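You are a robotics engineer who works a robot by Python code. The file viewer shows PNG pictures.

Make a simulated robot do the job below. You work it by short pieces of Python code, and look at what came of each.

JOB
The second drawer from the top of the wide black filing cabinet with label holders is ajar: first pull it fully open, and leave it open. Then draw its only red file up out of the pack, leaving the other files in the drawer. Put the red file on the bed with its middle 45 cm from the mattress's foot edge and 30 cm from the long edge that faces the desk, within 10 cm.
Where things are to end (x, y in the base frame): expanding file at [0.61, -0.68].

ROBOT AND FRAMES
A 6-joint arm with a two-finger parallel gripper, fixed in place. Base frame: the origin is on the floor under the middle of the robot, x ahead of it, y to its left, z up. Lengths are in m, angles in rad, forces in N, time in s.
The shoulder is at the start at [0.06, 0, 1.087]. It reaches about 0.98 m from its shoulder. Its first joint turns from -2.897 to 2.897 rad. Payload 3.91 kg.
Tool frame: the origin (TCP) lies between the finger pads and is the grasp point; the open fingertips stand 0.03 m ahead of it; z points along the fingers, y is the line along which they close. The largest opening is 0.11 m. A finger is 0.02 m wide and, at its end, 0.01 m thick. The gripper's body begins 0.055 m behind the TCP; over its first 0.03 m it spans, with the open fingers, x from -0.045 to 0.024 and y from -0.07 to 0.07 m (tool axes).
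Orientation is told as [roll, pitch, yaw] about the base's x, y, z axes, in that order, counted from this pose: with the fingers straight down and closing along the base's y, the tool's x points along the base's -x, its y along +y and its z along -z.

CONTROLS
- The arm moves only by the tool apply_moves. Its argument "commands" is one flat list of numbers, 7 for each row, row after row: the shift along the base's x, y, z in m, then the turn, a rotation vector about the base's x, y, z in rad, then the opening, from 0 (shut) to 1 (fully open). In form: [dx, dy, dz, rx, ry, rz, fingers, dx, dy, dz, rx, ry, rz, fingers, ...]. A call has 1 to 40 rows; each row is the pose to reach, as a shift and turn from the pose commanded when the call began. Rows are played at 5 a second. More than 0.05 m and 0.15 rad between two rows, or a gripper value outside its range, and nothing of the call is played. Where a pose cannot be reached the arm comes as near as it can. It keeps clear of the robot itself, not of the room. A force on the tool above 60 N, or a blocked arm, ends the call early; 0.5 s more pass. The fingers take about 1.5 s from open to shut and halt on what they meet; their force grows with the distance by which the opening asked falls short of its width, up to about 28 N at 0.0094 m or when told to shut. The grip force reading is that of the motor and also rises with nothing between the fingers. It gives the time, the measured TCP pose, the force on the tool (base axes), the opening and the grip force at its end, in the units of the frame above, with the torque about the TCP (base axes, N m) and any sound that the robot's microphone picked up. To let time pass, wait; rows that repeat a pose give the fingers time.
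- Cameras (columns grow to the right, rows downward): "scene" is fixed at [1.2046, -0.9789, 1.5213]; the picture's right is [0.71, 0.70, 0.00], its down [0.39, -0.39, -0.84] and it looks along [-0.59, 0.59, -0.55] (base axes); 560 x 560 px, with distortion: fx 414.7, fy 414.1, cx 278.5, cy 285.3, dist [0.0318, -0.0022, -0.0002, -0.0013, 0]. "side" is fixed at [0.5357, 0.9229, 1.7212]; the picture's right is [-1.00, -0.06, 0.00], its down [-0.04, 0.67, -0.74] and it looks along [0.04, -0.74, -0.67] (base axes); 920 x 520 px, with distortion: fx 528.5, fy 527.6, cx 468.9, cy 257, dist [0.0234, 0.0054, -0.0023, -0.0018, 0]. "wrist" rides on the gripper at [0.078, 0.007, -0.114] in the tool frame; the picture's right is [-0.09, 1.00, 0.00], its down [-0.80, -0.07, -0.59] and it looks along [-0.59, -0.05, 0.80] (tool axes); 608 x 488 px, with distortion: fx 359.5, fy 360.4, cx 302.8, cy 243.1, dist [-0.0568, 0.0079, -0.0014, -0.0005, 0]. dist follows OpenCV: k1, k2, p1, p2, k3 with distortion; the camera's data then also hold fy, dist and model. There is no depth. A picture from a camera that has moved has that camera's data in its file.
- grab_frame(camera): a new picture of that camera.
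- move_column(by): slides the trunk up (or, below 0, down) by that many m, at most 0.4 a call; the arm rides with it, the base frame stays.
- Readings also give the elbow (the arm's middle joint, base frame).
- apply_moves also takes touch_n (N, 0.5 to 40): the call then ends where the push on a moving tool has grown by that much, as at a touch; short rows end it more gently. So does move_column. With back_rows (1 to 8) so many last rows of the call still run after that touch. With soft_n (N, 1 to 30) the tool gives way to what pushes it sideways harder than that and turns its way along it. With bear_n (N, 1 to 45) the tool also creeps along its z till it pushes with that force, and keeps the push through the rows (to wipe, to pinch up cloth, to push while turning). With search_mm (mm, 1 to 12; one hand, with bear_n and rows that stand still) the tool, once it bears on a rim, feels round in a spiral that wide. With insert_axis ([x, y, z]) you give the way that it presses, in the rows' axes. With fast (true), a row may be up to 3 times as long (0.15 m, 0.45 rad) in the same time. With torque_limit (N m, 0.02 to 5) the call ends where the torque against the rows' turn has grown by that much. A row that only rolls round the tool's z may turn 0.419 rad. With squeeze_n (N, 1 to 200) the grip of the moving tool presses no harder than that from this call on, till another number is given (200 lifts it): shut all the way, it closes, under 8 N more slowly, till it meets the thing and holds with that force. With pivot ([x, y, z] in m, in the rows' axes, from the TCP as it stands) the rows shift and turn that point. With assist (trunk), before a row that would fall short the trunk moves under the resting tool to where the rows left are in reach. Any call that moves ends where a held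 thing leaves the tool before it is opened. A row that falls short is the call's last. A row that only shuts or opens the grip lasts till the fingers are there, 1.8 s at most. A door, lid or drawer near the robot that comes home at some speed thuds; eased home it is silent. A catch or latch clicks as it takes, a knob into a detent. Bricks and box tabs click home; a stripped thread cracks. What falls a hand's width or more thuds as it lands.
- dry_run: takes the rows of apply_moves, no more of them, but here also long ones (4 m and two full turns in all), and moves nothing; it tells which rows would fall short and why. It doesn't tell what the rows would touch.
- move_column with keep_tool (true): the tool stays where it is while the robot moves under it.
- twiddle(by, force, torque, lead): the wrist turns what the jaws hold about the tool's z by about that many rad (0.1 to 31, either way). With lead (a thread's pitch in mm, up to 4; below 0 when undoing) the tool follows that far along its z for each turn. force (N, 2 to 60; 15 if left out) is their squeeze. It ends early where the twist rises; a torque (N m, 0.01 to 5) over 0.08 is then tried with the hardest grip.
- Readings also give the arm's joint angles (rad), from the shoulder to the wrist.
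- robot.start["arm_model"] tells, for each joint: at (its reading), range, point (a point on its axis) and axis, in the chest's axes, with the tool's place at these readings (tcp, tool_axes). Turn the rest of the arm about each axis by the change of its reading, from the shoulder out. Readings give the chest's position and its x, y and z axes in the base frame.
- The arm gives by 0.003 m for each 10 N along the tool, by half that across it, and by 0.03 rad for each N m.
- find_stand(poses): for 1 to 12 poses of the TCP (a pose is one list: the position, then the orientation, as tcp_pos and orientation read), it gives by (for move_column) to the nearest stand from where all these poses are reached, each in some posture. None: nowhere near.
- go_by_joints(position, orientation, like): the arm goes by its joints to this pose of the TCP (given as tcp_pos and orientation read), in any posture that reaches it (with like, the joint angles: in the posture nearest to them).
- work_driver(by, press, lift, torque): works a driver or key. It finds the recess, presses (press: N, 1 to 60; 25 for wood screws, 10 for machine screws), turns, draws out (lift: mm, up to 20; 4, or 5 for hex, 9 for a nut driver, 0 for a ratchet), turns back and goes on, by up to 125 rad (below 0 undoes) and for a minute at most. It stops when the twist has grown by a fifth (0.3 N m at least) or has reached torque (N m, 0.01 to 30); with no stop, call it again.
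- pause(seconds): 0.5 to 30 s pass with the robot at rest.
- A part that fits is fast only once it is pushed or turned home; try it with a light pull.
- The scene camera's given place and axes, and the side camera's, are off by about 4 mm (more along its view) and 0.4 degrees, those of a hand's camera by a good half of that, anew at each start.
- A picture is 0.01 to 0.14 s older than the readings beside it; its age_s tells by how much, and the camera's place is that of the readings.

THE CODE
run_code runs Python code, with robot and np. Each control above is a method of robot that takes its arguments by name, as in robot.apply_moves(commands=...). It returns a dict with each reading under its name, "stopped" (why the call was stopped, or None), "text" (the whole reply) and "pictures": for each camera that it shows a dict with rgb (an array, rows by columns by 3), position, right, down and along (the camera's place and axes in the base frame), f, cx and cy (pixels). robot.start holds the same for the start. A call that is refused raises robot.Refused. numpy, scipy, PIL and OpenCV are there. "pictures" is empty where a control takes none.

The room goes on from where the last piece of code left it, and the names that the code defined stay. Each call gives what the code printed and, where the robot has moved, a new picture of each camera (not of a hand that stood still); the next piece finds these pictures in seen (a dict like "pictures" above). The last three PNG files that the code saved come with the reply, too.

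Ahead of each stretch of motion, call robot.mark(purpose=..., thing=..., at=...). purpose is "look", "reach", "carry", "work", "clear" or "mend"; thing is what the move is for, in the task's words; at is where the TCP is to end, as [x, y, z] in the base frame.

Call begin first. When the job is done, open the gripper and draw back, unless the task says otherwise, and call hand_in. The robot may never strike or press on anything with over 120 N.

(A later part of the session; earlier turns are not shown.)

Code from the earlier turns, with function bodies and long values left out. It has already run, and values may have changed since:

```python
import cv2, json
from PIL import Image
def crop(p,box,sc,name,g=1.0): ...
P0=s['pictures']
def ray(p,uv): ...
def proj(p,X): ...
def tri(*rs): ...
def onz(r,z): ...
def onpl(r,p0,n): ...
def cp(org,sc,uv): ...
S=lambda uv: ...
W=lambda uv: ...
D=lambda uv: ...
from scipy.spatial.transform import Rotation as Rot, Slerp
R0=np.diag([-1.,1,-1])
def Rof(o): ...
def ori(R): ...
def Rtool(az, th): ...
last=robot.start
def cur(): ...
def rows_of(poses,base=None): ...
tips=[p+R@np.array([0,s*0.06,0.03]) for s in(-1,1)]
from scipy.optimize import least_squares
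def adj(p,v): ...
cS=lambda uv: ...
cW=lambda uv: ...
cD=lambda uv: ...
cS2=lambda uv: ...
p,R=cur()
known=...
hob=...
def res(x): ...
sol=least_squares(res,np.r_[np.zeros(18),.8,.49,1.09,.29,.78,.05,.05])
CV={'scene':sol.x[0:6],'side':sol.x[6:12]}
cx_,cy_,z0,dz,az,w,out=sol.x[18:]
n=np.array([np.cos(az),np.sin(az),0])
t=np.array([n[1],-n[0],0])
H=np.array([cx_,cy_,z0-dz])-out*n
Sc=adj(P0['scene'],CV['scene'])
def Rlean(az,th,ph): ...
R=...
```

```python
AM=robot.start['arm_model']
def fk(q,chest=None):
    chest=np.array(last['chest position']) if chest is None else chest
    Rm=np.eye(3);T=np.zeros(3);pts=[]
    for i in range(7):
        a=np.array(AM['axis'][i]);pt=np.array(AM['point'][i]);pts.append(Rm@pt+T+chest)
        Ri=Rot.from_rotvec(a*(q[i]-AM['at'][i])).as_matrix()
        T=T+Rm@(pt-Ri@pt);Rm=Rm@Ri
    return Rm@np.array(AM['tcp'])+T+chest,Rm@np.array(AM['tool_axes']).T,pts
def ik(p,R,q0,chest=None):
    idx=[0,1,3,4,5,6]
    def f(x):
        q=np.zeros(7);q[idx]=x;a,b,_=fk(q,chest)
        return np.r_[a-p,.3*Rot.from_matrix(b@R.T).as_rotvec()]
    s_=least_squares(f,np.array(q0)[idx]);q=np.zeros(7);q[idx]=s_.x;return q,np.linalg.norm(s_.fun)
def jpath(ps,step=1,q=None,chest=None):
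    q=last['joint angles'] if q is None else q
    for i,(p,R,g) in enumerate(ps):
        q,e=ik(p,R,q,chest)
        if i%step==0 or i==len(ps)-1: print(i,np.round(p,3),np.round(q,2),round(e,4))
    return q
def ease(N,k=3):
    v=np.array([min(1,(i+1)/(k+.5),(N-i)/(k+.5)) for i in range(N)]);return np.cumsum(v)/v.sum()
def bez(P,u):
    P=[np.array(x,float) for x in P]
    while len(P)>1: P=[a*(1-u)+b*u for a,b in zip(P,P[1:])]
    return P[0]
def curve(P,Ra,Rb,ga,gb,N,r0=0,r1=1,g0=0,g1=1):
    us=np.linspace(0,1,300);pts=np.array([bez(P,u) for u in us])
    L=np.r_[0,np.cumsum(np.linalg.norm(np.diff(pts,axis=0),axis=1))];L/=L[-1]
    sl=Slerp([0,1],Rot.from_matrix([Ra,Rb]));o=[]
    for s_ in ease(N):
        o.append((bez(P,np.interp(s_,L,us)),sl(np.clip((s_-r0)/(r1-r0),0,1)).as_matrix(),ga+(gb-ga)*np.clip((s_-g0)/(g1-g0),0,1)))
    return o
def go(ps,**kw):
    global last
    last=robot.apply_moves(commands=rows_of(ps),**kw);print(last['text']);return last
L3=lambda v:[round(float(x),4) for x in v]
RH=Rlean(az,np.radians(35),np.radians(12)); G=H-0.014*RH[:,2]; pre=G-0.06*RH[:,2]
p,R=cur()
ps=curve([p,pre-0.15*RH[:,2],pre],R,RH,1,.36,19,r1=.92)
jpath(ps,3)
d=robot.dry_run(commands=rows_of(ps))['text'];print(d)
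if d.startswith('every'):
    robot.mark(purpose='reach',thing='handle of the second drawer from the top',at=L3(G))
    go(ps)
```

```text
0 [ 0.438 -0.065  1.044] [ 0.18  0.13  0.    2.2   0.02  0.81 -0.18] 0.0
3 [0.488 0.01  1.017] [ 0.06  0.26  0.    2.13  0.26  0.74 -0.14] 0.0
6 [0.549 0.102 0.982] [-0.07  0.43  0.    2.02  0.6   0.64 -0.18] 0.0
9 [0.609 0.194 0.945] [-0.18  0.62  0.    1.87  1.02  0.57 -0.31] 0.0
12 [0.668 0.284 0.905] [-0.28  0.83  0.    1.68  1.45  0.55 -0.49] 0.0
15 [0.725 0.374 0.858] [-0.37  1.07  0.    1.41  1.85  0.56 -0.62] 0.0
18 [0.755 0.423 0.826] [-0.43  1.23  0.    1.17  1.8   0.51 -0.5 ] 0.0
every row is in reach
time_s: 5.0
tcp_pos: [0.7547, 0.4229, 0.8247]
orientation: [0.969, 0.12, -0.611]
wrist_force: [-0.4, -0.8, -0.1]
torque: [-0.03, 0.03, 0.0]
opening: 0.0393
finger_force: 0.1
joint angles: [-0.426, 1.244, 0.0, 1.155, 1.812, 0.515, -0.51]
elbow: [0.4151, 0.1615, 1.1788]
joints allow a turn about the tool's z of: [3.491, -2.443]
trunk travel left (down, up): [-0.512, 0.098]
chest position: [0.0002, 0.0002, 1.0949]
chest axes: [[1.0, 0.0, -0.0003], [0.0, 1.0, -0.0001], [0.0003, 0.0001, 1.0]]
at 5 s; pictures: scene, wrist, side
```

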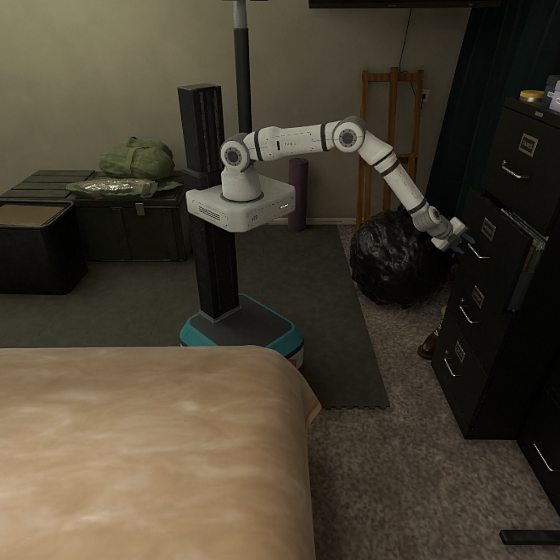

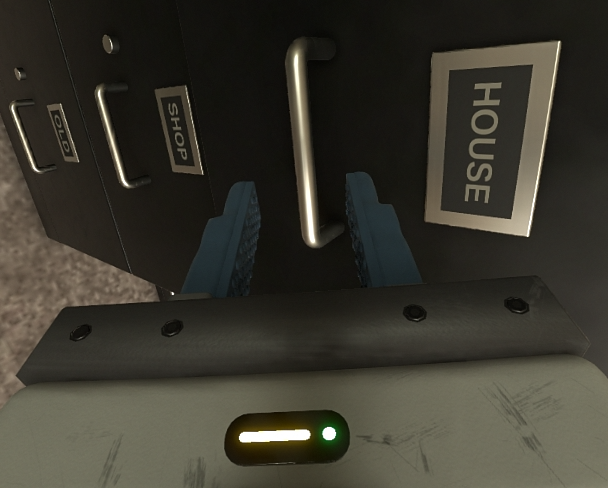

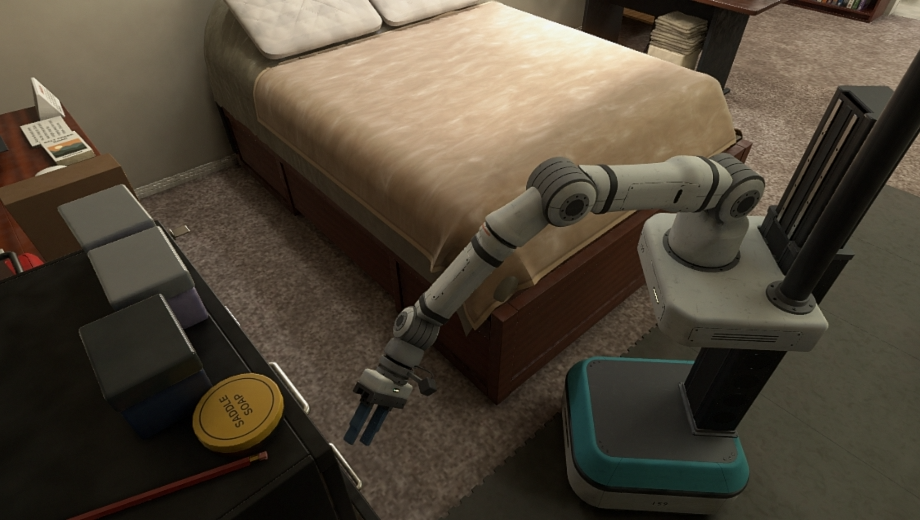

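```python
P1=dict(seen)
Wc=P1['wrist'];Sc=adj(P1['scene'],CV['scene']);Dc=adj(P1['side'],CV['side'])
print(proj(Wc,[H-w*t,H+w*t,H-w*t+.03*n,H+w*t+.03*n]))
for uw,us,ud in(((296,48),(243,820),(778,912)),((311,240),(303,888),(695,795))):
    print(tri(ray(Wc,uw),ray(Sc,cS(us)),ray(Dc,cD(ud))))
print(H-w*t,H+w*t)
for uv in((327,48),(340,229)): print((onz(ray(Wc,uv),H[2])-H)@n)
p,R=cur()
tips=[p+R@np.array([0,s*0.025,0.03]) for s in(-1,1)]
print(proj(Sc,tips),proj(Dc,tips))
crop(P1['scene'],(430,205,510,275),10,'a.png',0.55)
crop(P1['side'],(310,380,420,500),8,'b.png',0.6)
crop(P1['wrist'],(220,0,440,280),3,'c.png',0.55)
```

```text
[[293.4523  48.3517]
 [309.6195 237.2814]
 [326.2396  49.1111]
 [335.583  220.6275]]
(array([0.7496, 0.5115, 0.7856]), [0.00020169803904682043, 0.001982536339748495, 0.001949666152711367])
(array([0.821 , 0.4395, 0.7849]), [0.0016247959559313274, 0.0006293364627454365, 0.0019179326296799716])
[0.7496 0.5117 0.7841] [0.8217 0.4398 0.7841]
0.03089884205983247
0.035080296433301836
[[461.7766 251.0377]
 [472.7287 240.856 ]] [[364.6812 442.1859]
 [348.319  440.8248]]
at 5 s; pictures: a.png, b.png, c.png
```

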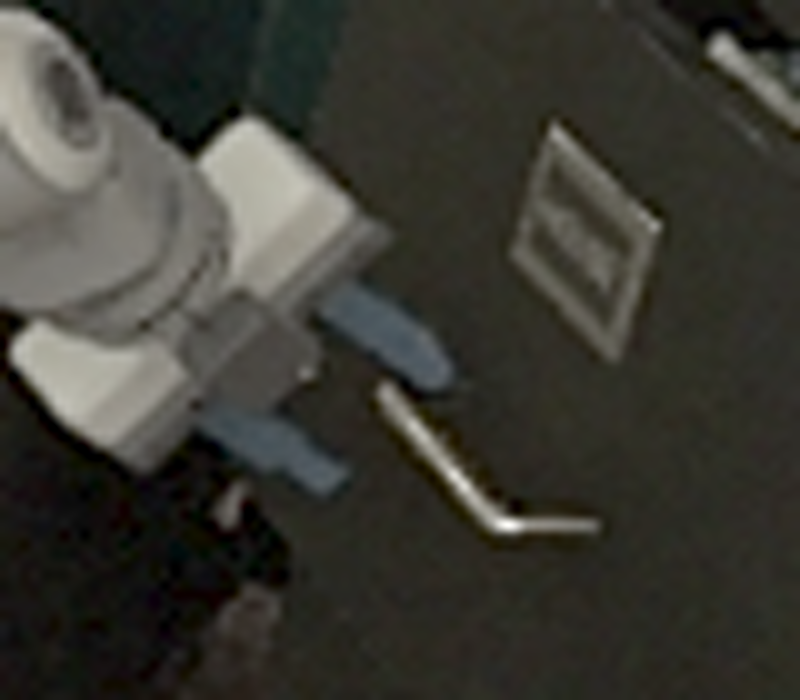

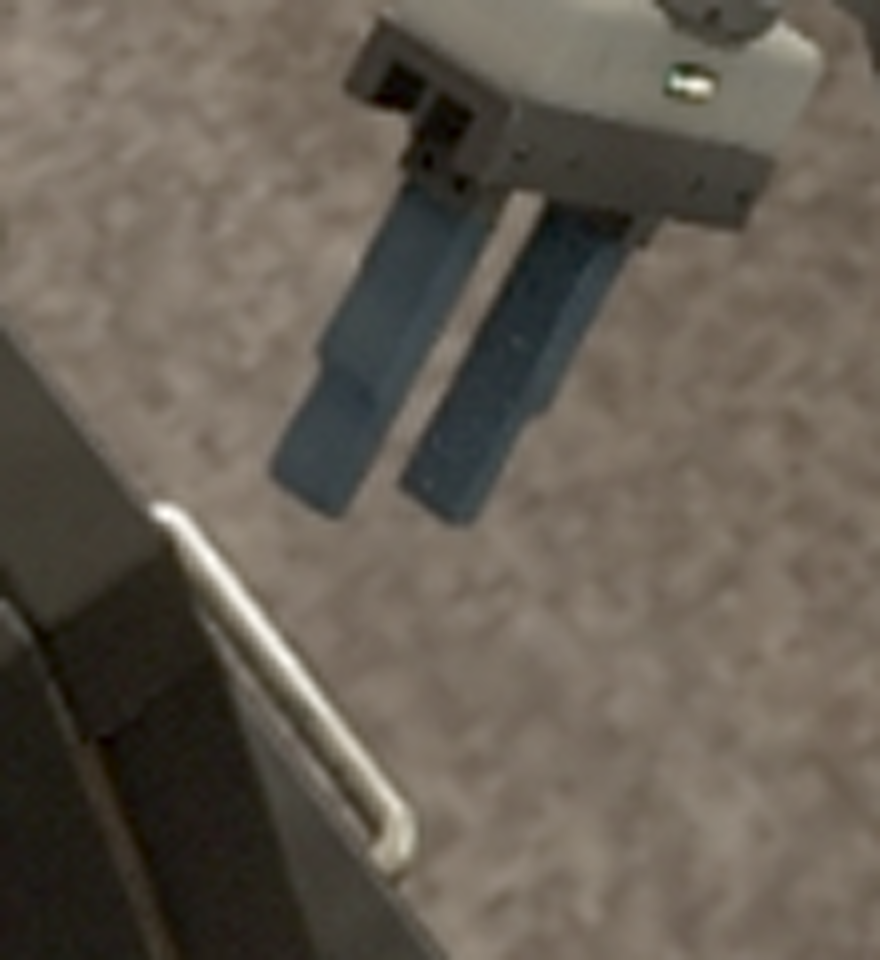

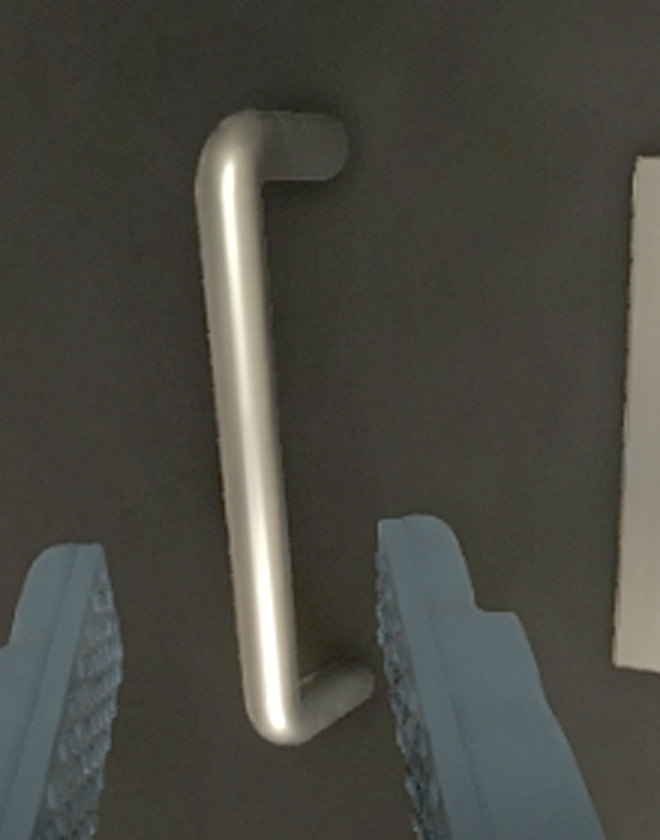

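```python
H=np.array([0.7853,0.4755,0.785]);G=H-0.014*RH[:,2]
p,R=cur()
ps=curve([p,G],R,RH,.36,.21,6,g1=.75)+[(G,RH,0)]
robot.mark(purpose='reach',thing='handle of the second drawer from the top',at=L3(G))
go(ps);
```

```text
time_s: 7.0
tcp_pos: [0.7788, 0.4668, 0.7939]
orientation: [0.977, 0.118, -0.61]
wrist_force: [1.9, 1.4, 1.8]
torque: [0.0, -0.06, 0.07]
opening: 0.011
finger_force: 28.5
joint angles: [-0.468, 1.424, 0.0, 0.846, 1.625, 0.469, -0.264]
elbow: [0.4172, 0.1781, 1.1114]
joints allow a turn about the tool's z of: [3.142, -2.793]
trunk travel left (down, up): [-0.512, 0.098]
chest position: [0.0, 0.0002, 1.0949]
chest axes: [[1.0, 0.0, -0.0002], [0.0, 1.0, -0.0001], [0.0002, 0.0001, 1.0]]
at 7 s; pictures: scene, wrist, side
```

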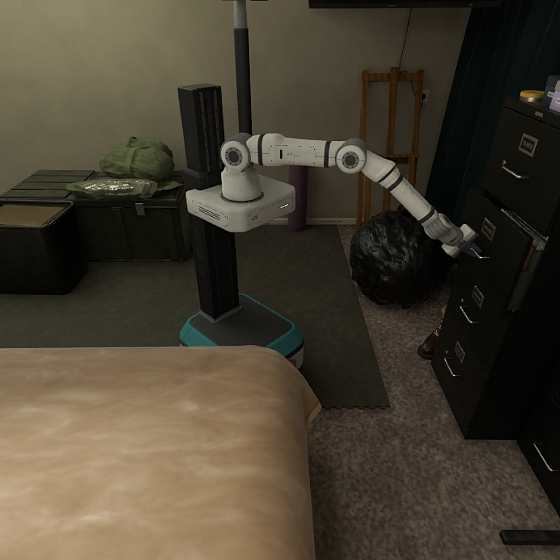

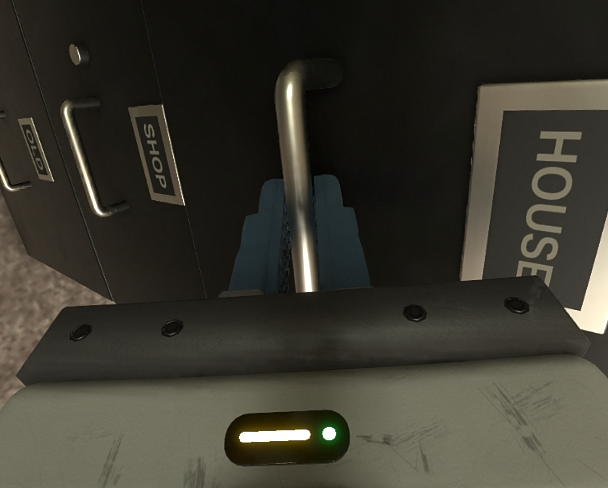

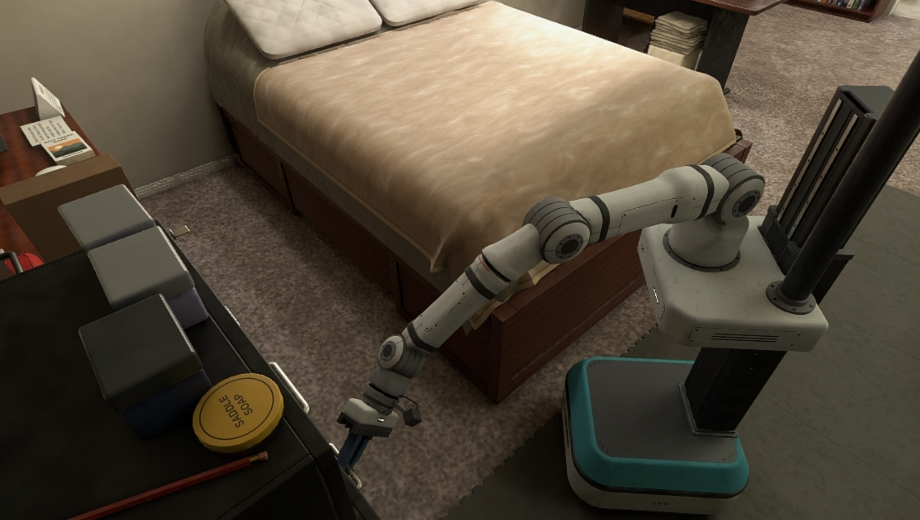

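```python
p,R=cur();Pgrip=p.copy()
ps=[(p-n*0.28*s_,R,0) for s_ in ease(22,4)]
robot.mark(purpose='work',thing='second drawer from the top',at=L3(ps[-1][0]))
go(ps,soft_n=10);
print((cur()[0]-Pgrip)@n,(cur()[0]-Pgrip)@t)
```

```text
time_s: 11.8
tcp_pos: [0.5815, 0.2679, 0.7933]
orientation: [0.981, 0.113, -0.611]
wrist_force: [-1.3, 4.3, 3.7]
torque: [0.01, -0.22, -0.1]
opening: 0.011
finger_force: 27.8
joint angles: [-0.272, 1.031, 0.0, 1.972, 2.306, 0.888, -1.312]
elbow: [0.4112, 0.0971, 1.2585]
joints allow a turn about the tool's z of: [4.189, -1.571]
trunk travel left (down, up): [-0.512, 0.098]
chest position: [-0.0003, 0.0003, 1.0949]
chest axes: [[1.0, 0.0, 0.0001], [0.0, 1.0, -0.0002], [-0.0001, 0.0002, 1.0]]
-0.2801569894394216 0.0007491783765083895
at 12 s; pictures: scene, wrist, side
```

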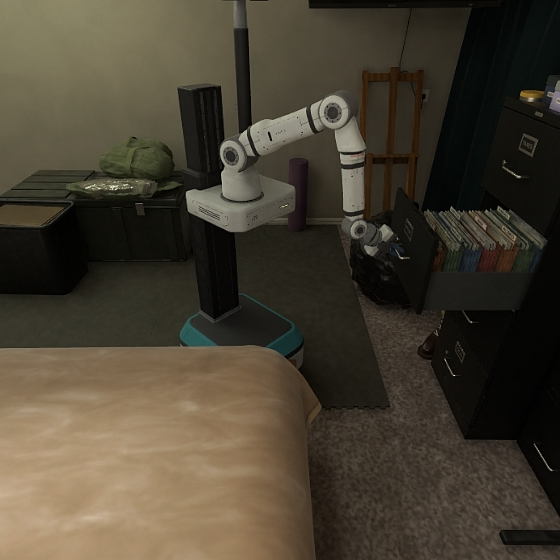

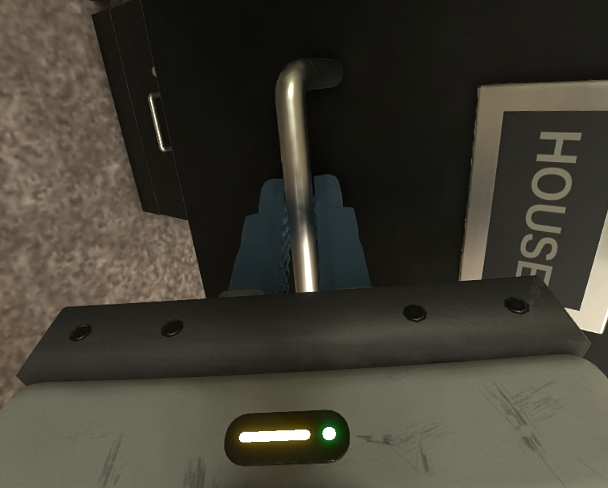

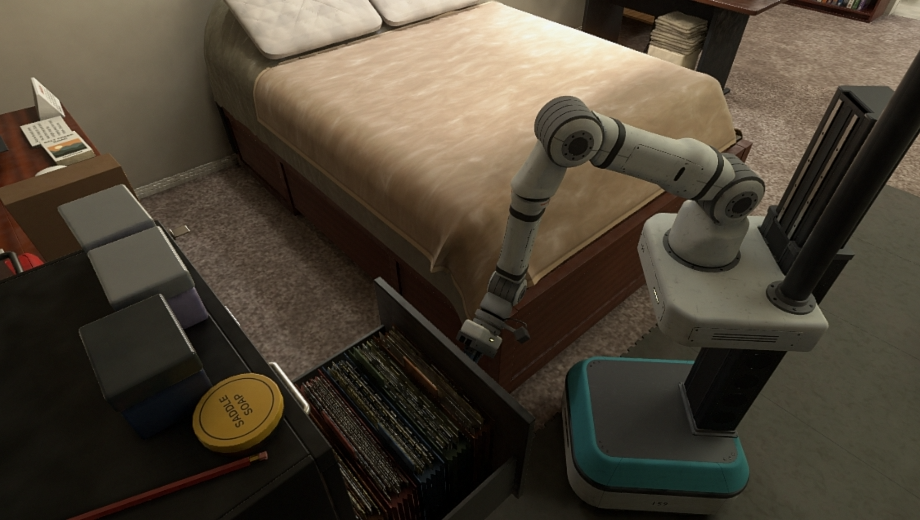

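```python
P2=dict(seen)
p,R=cur()
ps=[(p-n*0.01*(i+1),R,0) for i in range(31)]
robot.mark(purpose='work',thing='second drawer from the top',at=L3(p-n*0.22))
go(ps,soft_n=12,touch_n=20);
print((cur()[0]-Pgrip)@n,(cur()[0]-Pgrip)@t, np.array(last['wrist_force'])@n)
```

```text
time_s: 18.5
tcp_pos: [0.4813, 0.1678, 0.7936]
orientation: [0.981, 0.113, -0.611]
wrist_force: [1.8, 3.9, -0.8]
torque: [0.01, -0.08, -0.04]
opening: 0.011
finger_force: 27.8
joint angles: [-0.066, 1.004, 0.0, 2.3, 2.25, 1.084, -1.588]
elbow: [0.4196, 0.0234, 1.2724]
joints allow a turn about the tool's z of: [4.538, -1.396]
trunk travel left (down, up): [-0.512, 0.098]
chest position: [0.0002, 0.0004, 1.0948]
chest axes: [[1.0, 0.0, -0.0004], [0.0, 1.0, -0.0003], [0.0004, 0.0003, 1.0]]
stopped in row 16: the force on the tool changed by as much as was asked; the commanded pose now lies on the row's line, as far along as the tool got
-0.42179024945177757 0.00048524984003926784 4.032530651809571
at 18 s; pictures: scene, wrist, side
```

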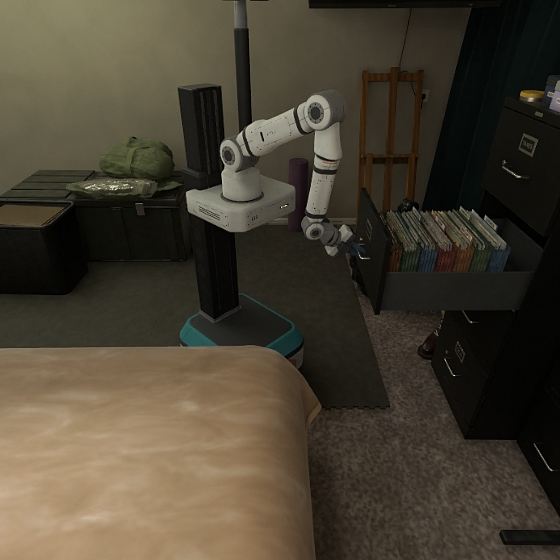

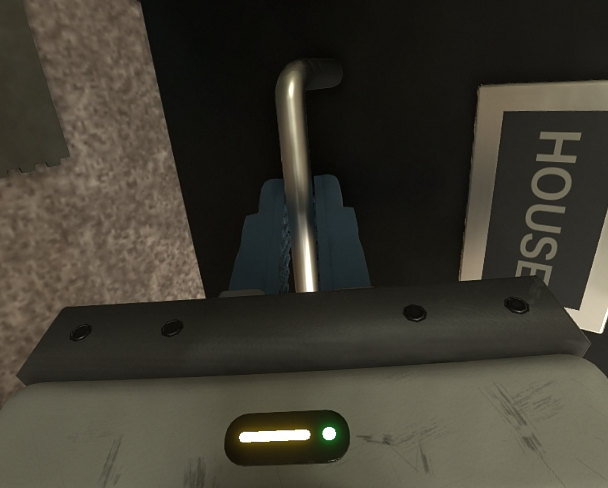

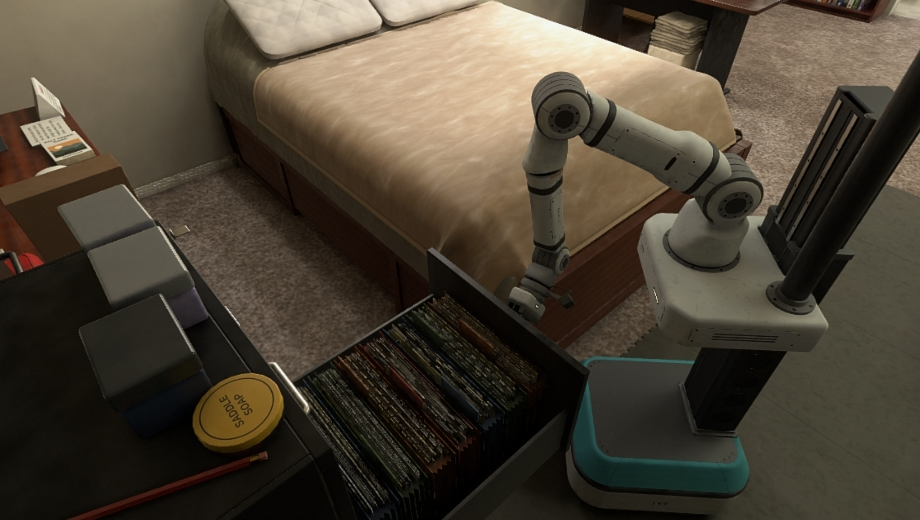

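```python
def avg(c,N=8):
    fr=[robot.grab_frame(camera=c)['pictures'][c] for _ in range(N)]
    q=dict(fr[0]);q['rgb']=np.mean([f['rgb'].astype(float) for f in fr],0);return q
P3={c:avg(c) for c in('scene','side')}
crop(P3['scene'],(350,180,550,320),7,'a.png',0.55)
crop(P3['side'],(290,240,600,520),4,'b.png',0.5)
```

```text
at 18 s; pictures: a.png, b.png
```

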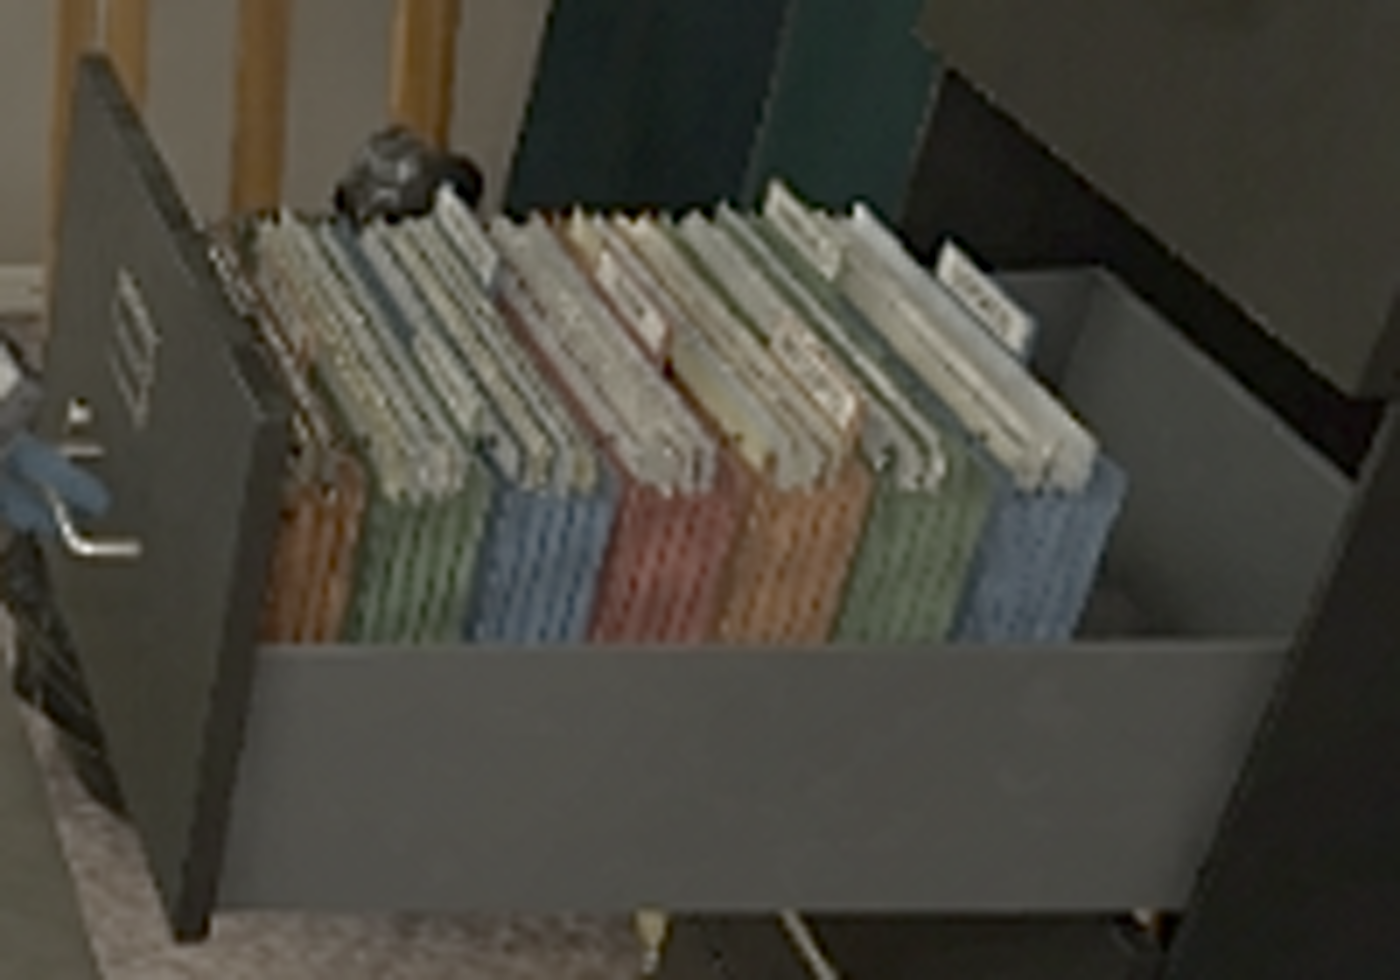

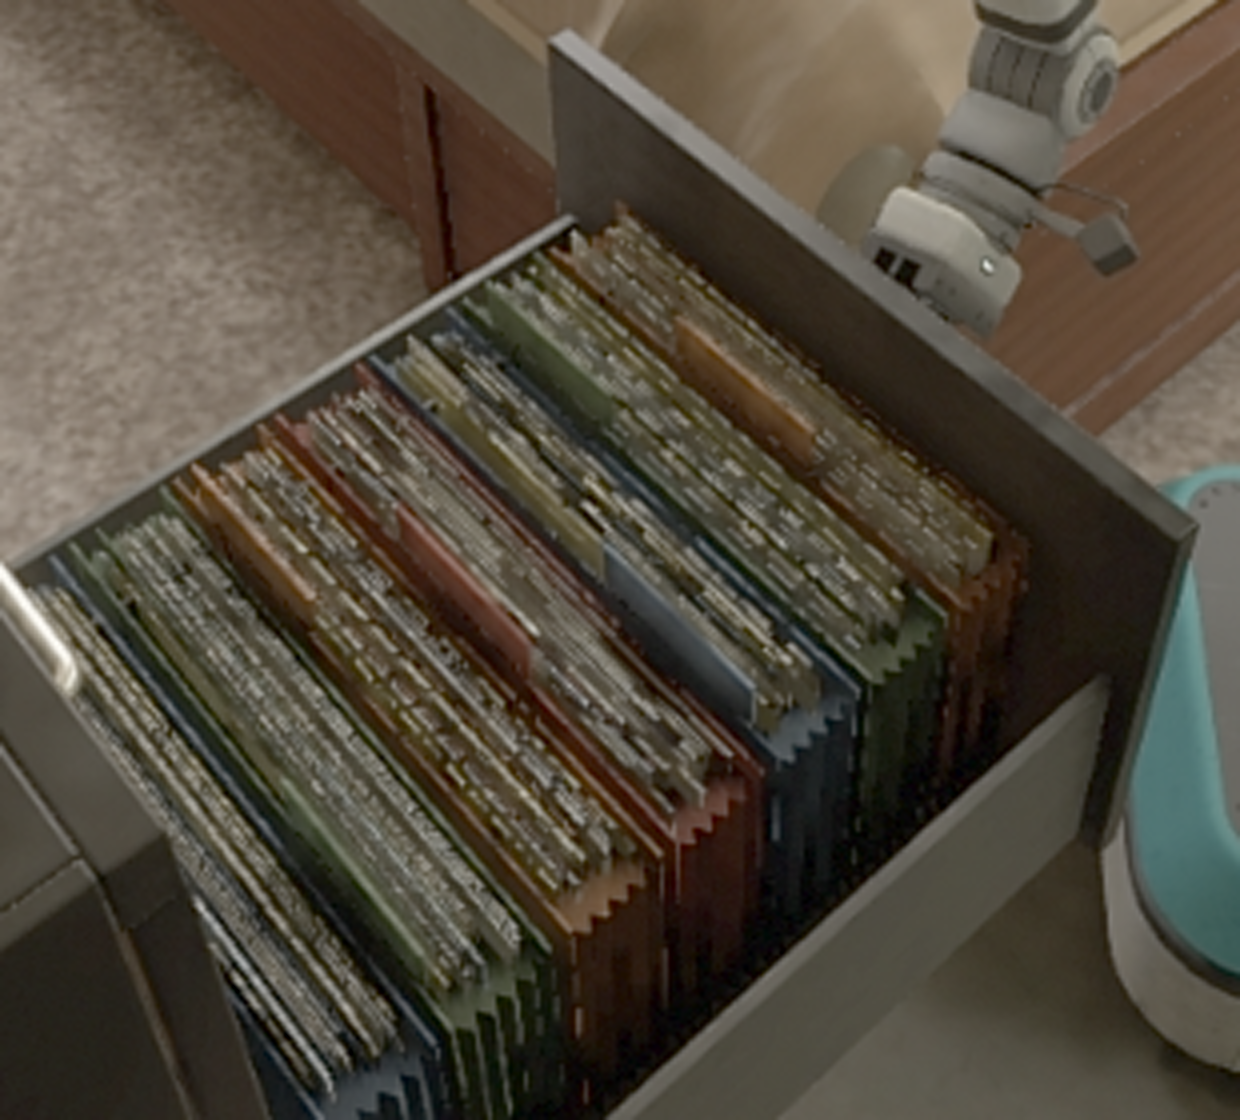

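```python
Sc=adj(P3['scene'],CV['scene']);Dc=adj(P3['side'],CV['side'])
S=lambda uv:ray(Sc,cp((350,180),7,uv)); D=lambda uv:ray(Dc,cp((290,240),4,uv))
H2=H+(cur()[0]-Pgrip)
def dc(X): return np.array([(X-H2)@n,(X-H2)@t,X[2]])
for nm,a,b in[('tab R top',(667,325),(400,503)),('tab L top',(607,250),(528,645)),
 ('front R top in',(287,420),(550,38)),('front L top in',(103,55),(1178,540)),
 ('red front R',(622,475),(358,362)),('red back R',(748,475),(275,415)),('orange tab R',(858,398),(195,468)),('orange tab L',(785,315),(315,600)),('blue tab L',(447,185),(752,690)),('blue tab R',(498,255),(605,540))]:
    X,e=tri(S(a),D(b));print(nm,X,dc(X),np.round(e,4))
for z in(.89,.9,.91):
  print(z,[dc(onz(D(u),z)) for u in((358,362),(275,415),(762,770),(672,842))])
print('drawer bottom',dc(onpl(S((600,910)),H2+0.205*t,t)),'side top',dc(onpl(S((600,648)),H2+0.205*t,t)),'front bottom',dc(onpl(S((190,940)),H2+0.225*t,t)))
crop(P3['side'],(360,330,500,480),8,'a.png',0.5)
crop(P3['scene'],(410,200,490,275),14,'b.png',0.6)
```

```text
tab R top [0.7127 0.34   0.9041] [0.2746 0.0438 0.9041] [0.0012 0.0012]
tab L top [0.6456 0.4105 0.9004] [ 0.2771 -0.0536  0.9004] [0.0002 0.0002]
front R top in [0.6725 0.0534 0.9441] [0.0433 0.2177 0.9441] [0.0015 0.0015]
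front L top in [0.3606 0.3686 0.9425] [ 0.0462 -0.2257  0.9425] [0.0002 0.0002]
red front R [0.7521 0.2337 0.8771] [0.2271 0.1468 0.8771] [0.004 0.004]
red back R [0.7904 0.2716 0.8776] [0.281  0.1471 0.8776] [0.0006 0.0006]
orange tab R [0.8122 0.3257 0.9048] [0.3347 0.1244 0.9048] [0.0017 0.0017]
orange tab L [0.7448 0.3938 0.902 ] [0.3354 0.0285 0.902 ] [0.0012 0.0012]
blue tab L [0.5453 0.4282 0.9015] [ 0.2188 -0.1371  0.9015] [0.0001 0.0001]
blue tab R [0.6149 0.3561 0.9052] [ 0.2169 -0.0368  0.9052] [0.0013 0.0013]
0.89 [array([0.2358, 0.1386, 0.89  ]), array([0.2857, 0.138 , 0.89  ]), array([ 0.2367, -0.1632,  0.89  ]), array([ 0.2867, -0.162 ,  0.89  ])]
0.9 [array([0.2398, 0.131 , 0.9   ]), array([0.289 , 0.1304, 0.9   ]), array([ 0.2406, -0.1672,  0.9   ]), array([ 0.29 , -0.166,  0.9  ])]
0.91 [array([0.2437, 0.1233, 0.91  ]), array([0.2923, 0.1228, 0.91  ]), array([ 0.2445, -0.1712,  0.91  ]), array([ 0.2933, -0.17  ,  0.91  ])]
drawer bottom [0.2366 0.205  0.6716] side top [0.2055 0.205  0.8207] front bottom [0.0346 0.225  0.6708]
at 18 s; pictures: a.png, b.png
```

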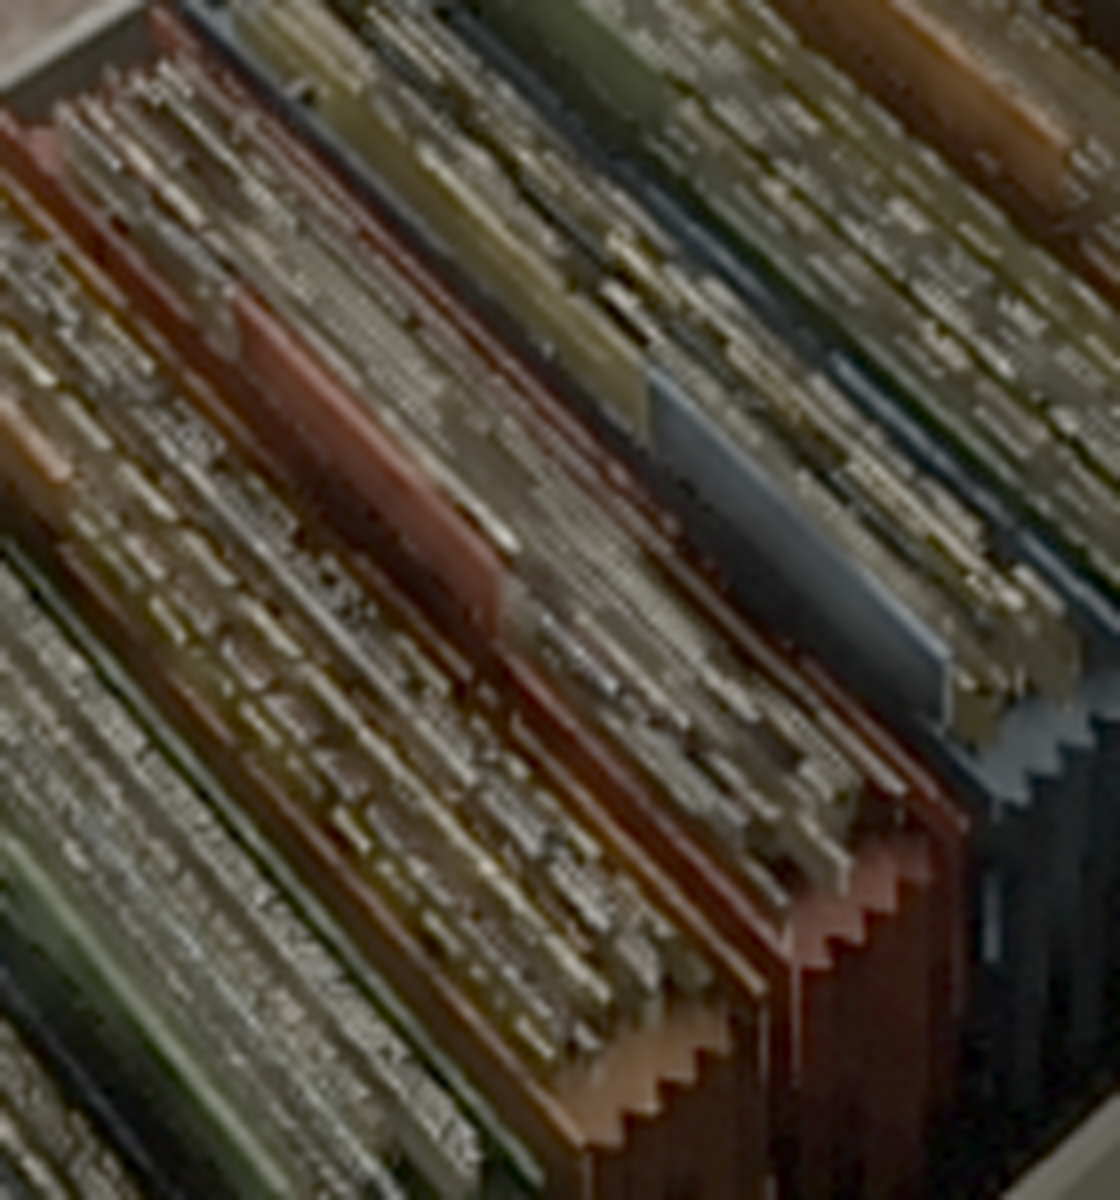

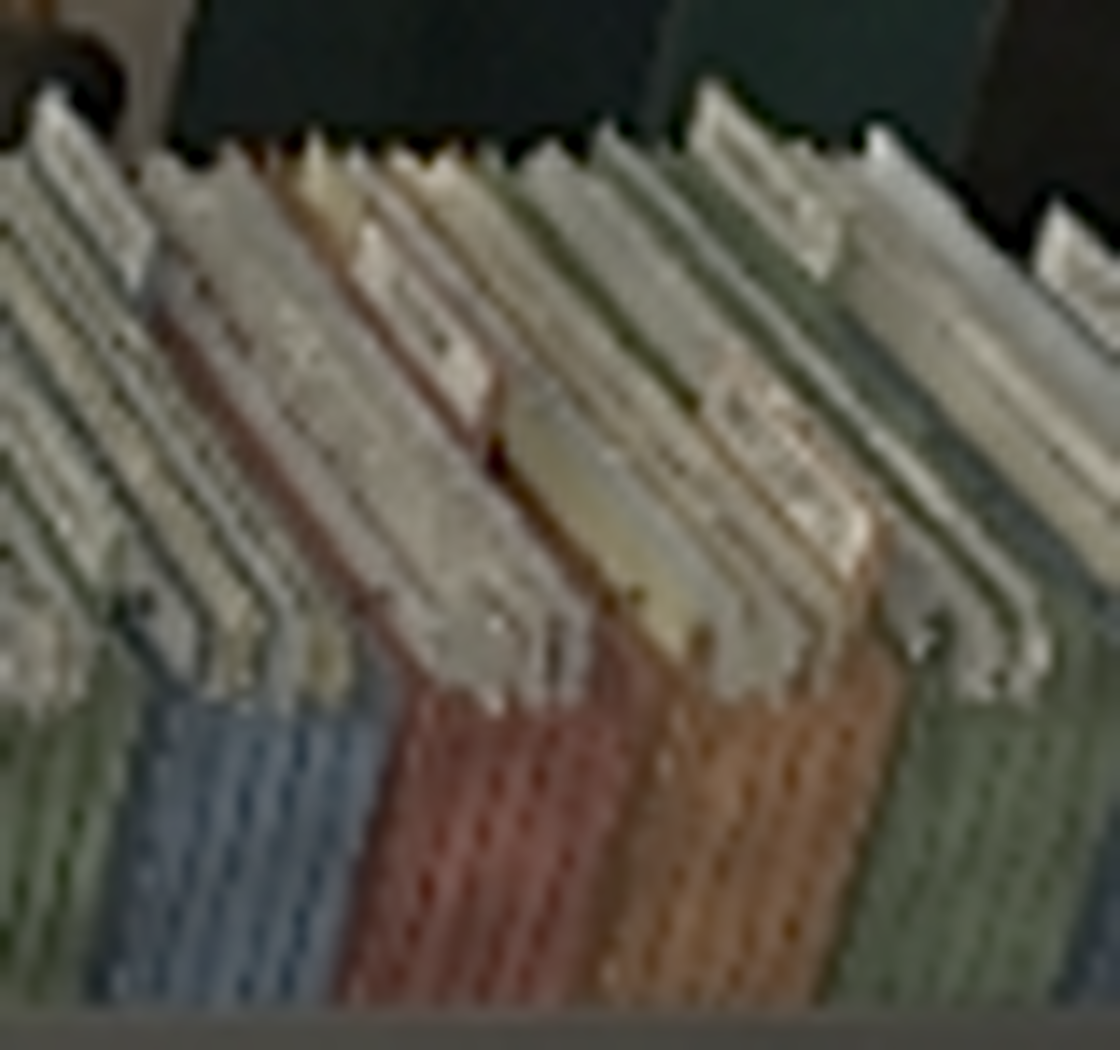

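```python
def handpts(p,R,g):
    o=g*.055;P=[]
    for x in(-.01,.01):
        for y in(o,o+.015,-o,-o-.015):
            for z in np.linspace(-.055,.03,6):P.append([x,y,z])
    for x in(-.045,.03):
        for y in np.linspace(-.075,.075,5):
            for z in(-.055,-.08,-.11):P.append([x,y,z])
    P+=[[.1,.02,-.1],[.1,-.02,-.1]]
    return p+np.array(P)@R.T
def boxd(P,lo,hi):
    Q=np.array([dc(x) for x in P]);return np.linalg.norm(np.maximum(0,np.maximum(np.array(lo)-Q,Q-np.array(hi))),axis=1).min()
TAB=H2+0.276*n-0.006*t;TAB[2]=.902
RV=Rtool(az,np.pi/2);Z=np.array([0,0,1.])
p,R=cur()
above=TAB+Z*0.075
b1=p-0.04*R[:,2]
ps1=[(p,R,.21)]+[(p-d*R[:,2],R,.21) for d in(.008,.022,.04)]
ps2=curve([b1,b1-0.07*R[:,2]+.05*Z,b1+0.30*Z-0.03*n,above+.13*Z-0.06*n,above],R,RV,.21,.27,21,r0=.02,r1=.8)
for i,(a,b,g) in enumerate(ps1+ps2): print(i,dc(a),round(boxd(handpts(a,b,g),[.031,-.23,.67],[.047,.23,.945]),3))
jpath(ps1+ps2,3)
print(robot.dry_run(commands=rows_of(ps1+ps2))['text'])
```

```text
0 [-0.0108  0.0015  0.7936] 0.001
1 [-0.0172  0.0032  0.798 ] 0.007
2 [-0.0285  0.006   0.8058] 0.019
3 [-0.0431  0.0097  0.8157] 0.033
4 [-0.0473  0.0108  0.823 ] 0.037
5 [-0.0543  0.0125  0.8383] 0.044
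6 [-0.0612  0.0141  0.8626] 0.051
7 [-0.0642  0.0151  0.8921] 0.054
8 [-0.0617  0.0151  0.9216] 0.051
9 [-0.054   0.0145  0.9501] 0.044
10 [-0.0411  0.0133  0.9767] 0.039
11 [-0.0236  0.0117  1.0005] 0.045
12 [-0.0021  0.0099  1.0207] 0.052
13 [0.0226 0.0079 1.0369] 0.057
14 [0.0496 0.0058 1.0489] 0.066
15 [0.0781 0.0038 1.0566] 0.076
16 [0.1075 0.0019 1.0603] 0.089
17 [0.137  0.     1.0599] 0.104
18 [ 0.1663 -0.0017  1.0554] 0.121
19 [ 0.1946 -0.0031  1.0469] 0.139
20 [ 0.2213 -0.0044  1.0342] 0.157
21 [ 0.2454 -0.0053  1.017 ] 0.174
22 [ 0.2628 -0.0058  0.9986] 0.178
23 [ 0.2722 -0.006   0.9845] 0.177
24 [ 0.276 -0.006  0.977] 0.177
0 [0.481 0.168 0.794] [-0.06  0.98  0.    2.31  2.24  1.07 -1.58] 0.0
3 [0.464 0.139 0.816] [ 0.03  0.91  0.    2.39  2.16  1.07 -1.6 ] 0.0
6 [0.455 0.123 0.863] [ 0.05  0.72  0.    2.47  2.1   0.92 -1.48] 0.0
9 [0.46  0.128 0.95 ] [-0.05  0.36  0.    2.45  1.75  0.56 -0.89] 0.0
12 [0.493 0.168 1.021] [-0.22  0.24  0.    2.23  0.82  0.46  0.25] 0.0
15 [0.546 0.229 1.057] [-0.38  0.35  0.    1.87  0.24  0.71  0.97] 0.0
18 [0.604 0.295 1.055] [-0.49  0.61  0.    1.43  0.04  1.04  1.24] 0.0
21 [0.657 0.354 1.017] [-0.53  0.88  0.    1.03  0.    1.23  1.32] 0.0
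24 [0.678 0.376 0.977] [-0.55  1.02  0.    0.87  0.    1.25  1.33] 0.0
every row is in reach
at 18 s; pictures: scene, wrist, side
```

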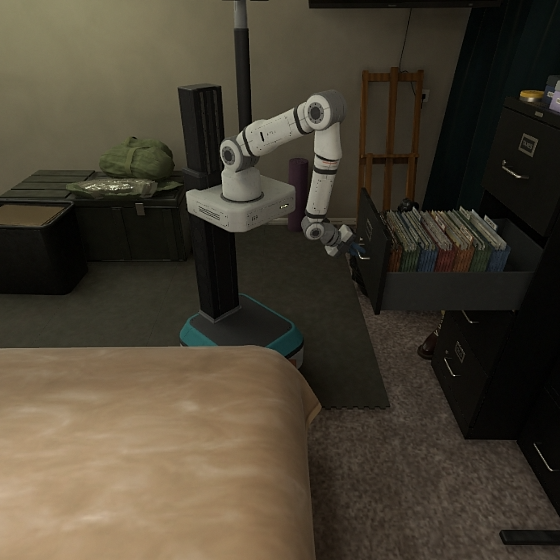

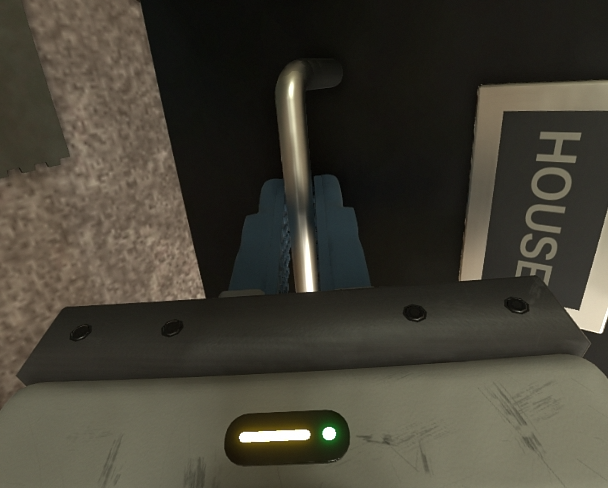

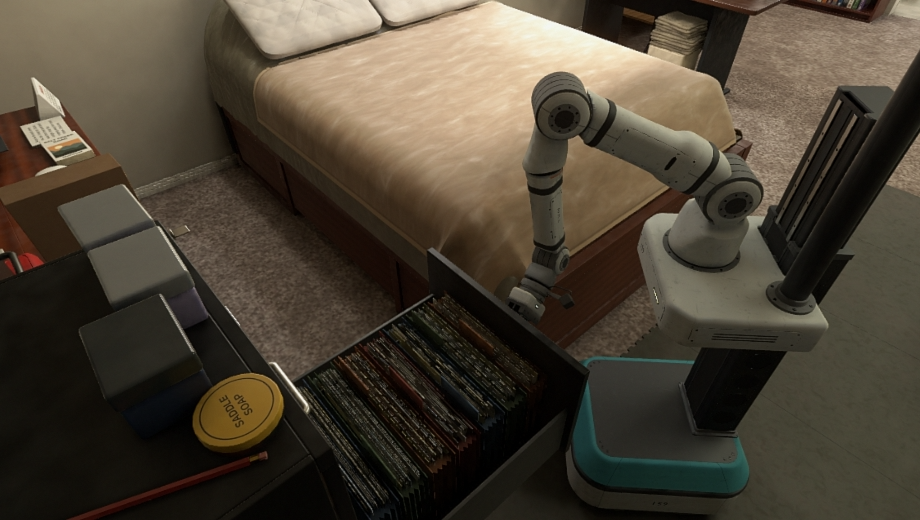

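```python
robot.mark(purpose='clear',thing='handle of the second drawer from the top',at=L3(b1))
go(ps1)
if last['stopped'] is None:
    robot.mark(purpose='reach',thing='red file',at=L3(TAB+Z*.007))
    go(ps2)
```

```text
time_s: 20.5
tcp_pos: [0.4658, 0.1398, 0.8166]
orientation: [0.981, 0.113, -0.611]
wrist_force: [1.0, -0.1, 0.4]
torque: [0.01, 0.02, -0.01]
opening: 0.0228
finger_force: 0.0
joint angles: [0.023, 0.942, 0.0, 2.377, 2.175, 1.08, -1.611]
elbow: [0.4022, -0.0108, 1.2929]
joints allow a turn about the tool's z of: [4.538, -1.396]
trunk travel left (down, up): [-0.511, 0.099]
chest position: [0.0001, 0.0003, 1.0949]
chest axes: [[1.0, 0.0, -0.0003], [0.0, 1.0, -0.0002], [0.0003, 0.0002, 1.0]]
time_s: 25.2
tcp_pos: [0.6772, 0.377, 0.9772]
orientation: [0.0, 0.001, -0.782]
wrist_force: [-0.4, -0.1, 0.2]
torque: [0.0, -0.02, 0.0]
opening: 0.0287
finger_force: 0.0
joint angles: [-0.548, 1.026, 0.0, 0.887, 0.0, 1.229, 1.332]
elbow: [0.3694, 0.1894, 1.2612]
joints allow a turn about the tool's z of: [1.571, -4.189]
trunk travel left (down, up): [-0.511, 0.099]
chest position: [0.0001, 0.0002, 1.0949]
chest axes: [[1.0, 0.0, -0.0003], [0.0, 1.0, -0.0001], [0.0003, 0.0001, 1.0]]
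at 25 s; pictures: scene, wrist, side
```

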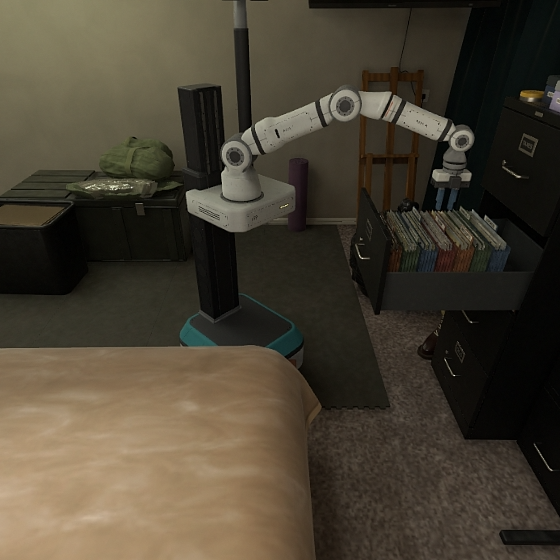

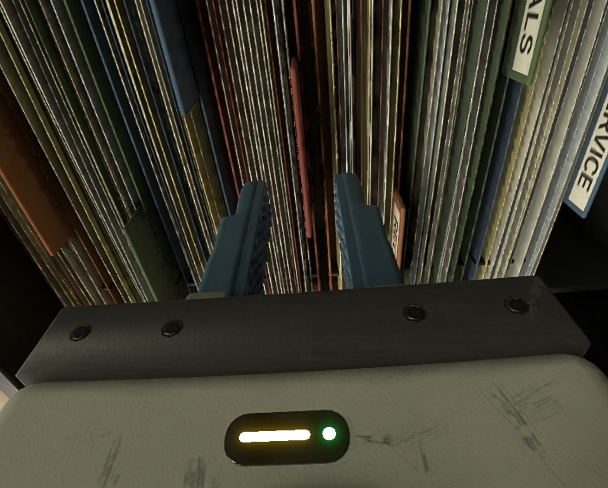

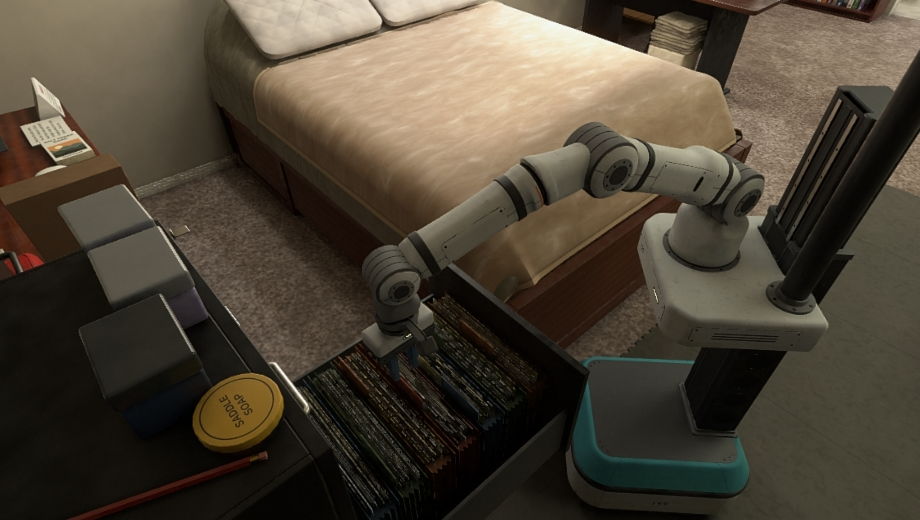

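```python
P4={c:avg(c,5) for c in('scene','side','wrist')}
Wc=P4['wrist']
crop(Wc,(220,30,400,300),5,'a.png',0.55)
for uw,a,b in(((294,58),(607,250),(528,645)),((310,238),(667,325),(400,503))):
    X,e=tri(ray(Wc,uw),S(a),D(b));print(dc(X),e,dc(onz(ray(Wc,uw),.902)))
p,R=cur()
print(proj(Wc,[p+R@np.array([.01,s*.0287/2,.03]) for s in(-1,1)]))
# bed height by plane sweep
Sc4=adj(P4['scene'],CV['scene']);Dc4=adj(P4['side'],CV['side'])
def ortho(c,z,ctr,half=.2,N=120):
    u=np.linspace(-half,half,N);A,B=np.meshgrid(u,u)
    X=np.array([ctr[0],ctr[1],z])+A.reshape(-1,1)*n+B.reshape(-1,1)*t
    uv=proj(c,X).astype(np.float32).reshape(N,N,2)
    return cv2.remap(c['rgb'].astype(np.float32),uv[...,0],uv[...,1],cv2.INTER_LINEAR)
def hp(a):
    g=np.log(a.mean(2)+1);g=cv2.GaussianBlur(g,(0,0),1.2)-cv2.GaussianBlur(g,(0,0),7);return (g-g.mean())/g.std()
for ctr in((.61,-.68),(.5,-.8),(.65,-.85),(.42,-.62)):
    zs=np.arange(.45,.8,.005);sc=[(hp(ortho(Sc4,z,ctr,.15))*hp(ortho(Dc4,z,ctr,.15))).mean() for z in zs]
    print(ctr,zs[np.argmax(sc)],max(sc))
    if ctr==(.61,-.68): zb=zs[np.argmax(sc)]
Image.fromarray(np.hstack([ortho(c,zb,(.61,-.68),.6,600) for c in(Sc4,Dc4)]).astype(np.uint8)).save('b.png')
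```

```text
[ 0.2768 -0.0548  0.9002] [0.0017800545526236973, 0.001014590202327777, 0.0010700222544779937] [ 0.2759 -0.0565  0.902 ]
[0.2748 0.0452 0.9049] [0.0021350803981256277, 0.0019378380707020298, 0.0015322275155859526] [0.2755 0.0497 0.902 ]
[[267.961  176.2521]
 [333.4015 170.9017]]
(0.61, -0.68) 0.7400000000000002 0.5711578
(0.5, -0.8) 0.7400000000000002 0.64011395
(0.65, -0.85) 0.7150000000000003 0.25467193
(0.42, -0.62) 0.6000000000000001 0.08671381
at 25 s; pictures: a.png, b.png
```

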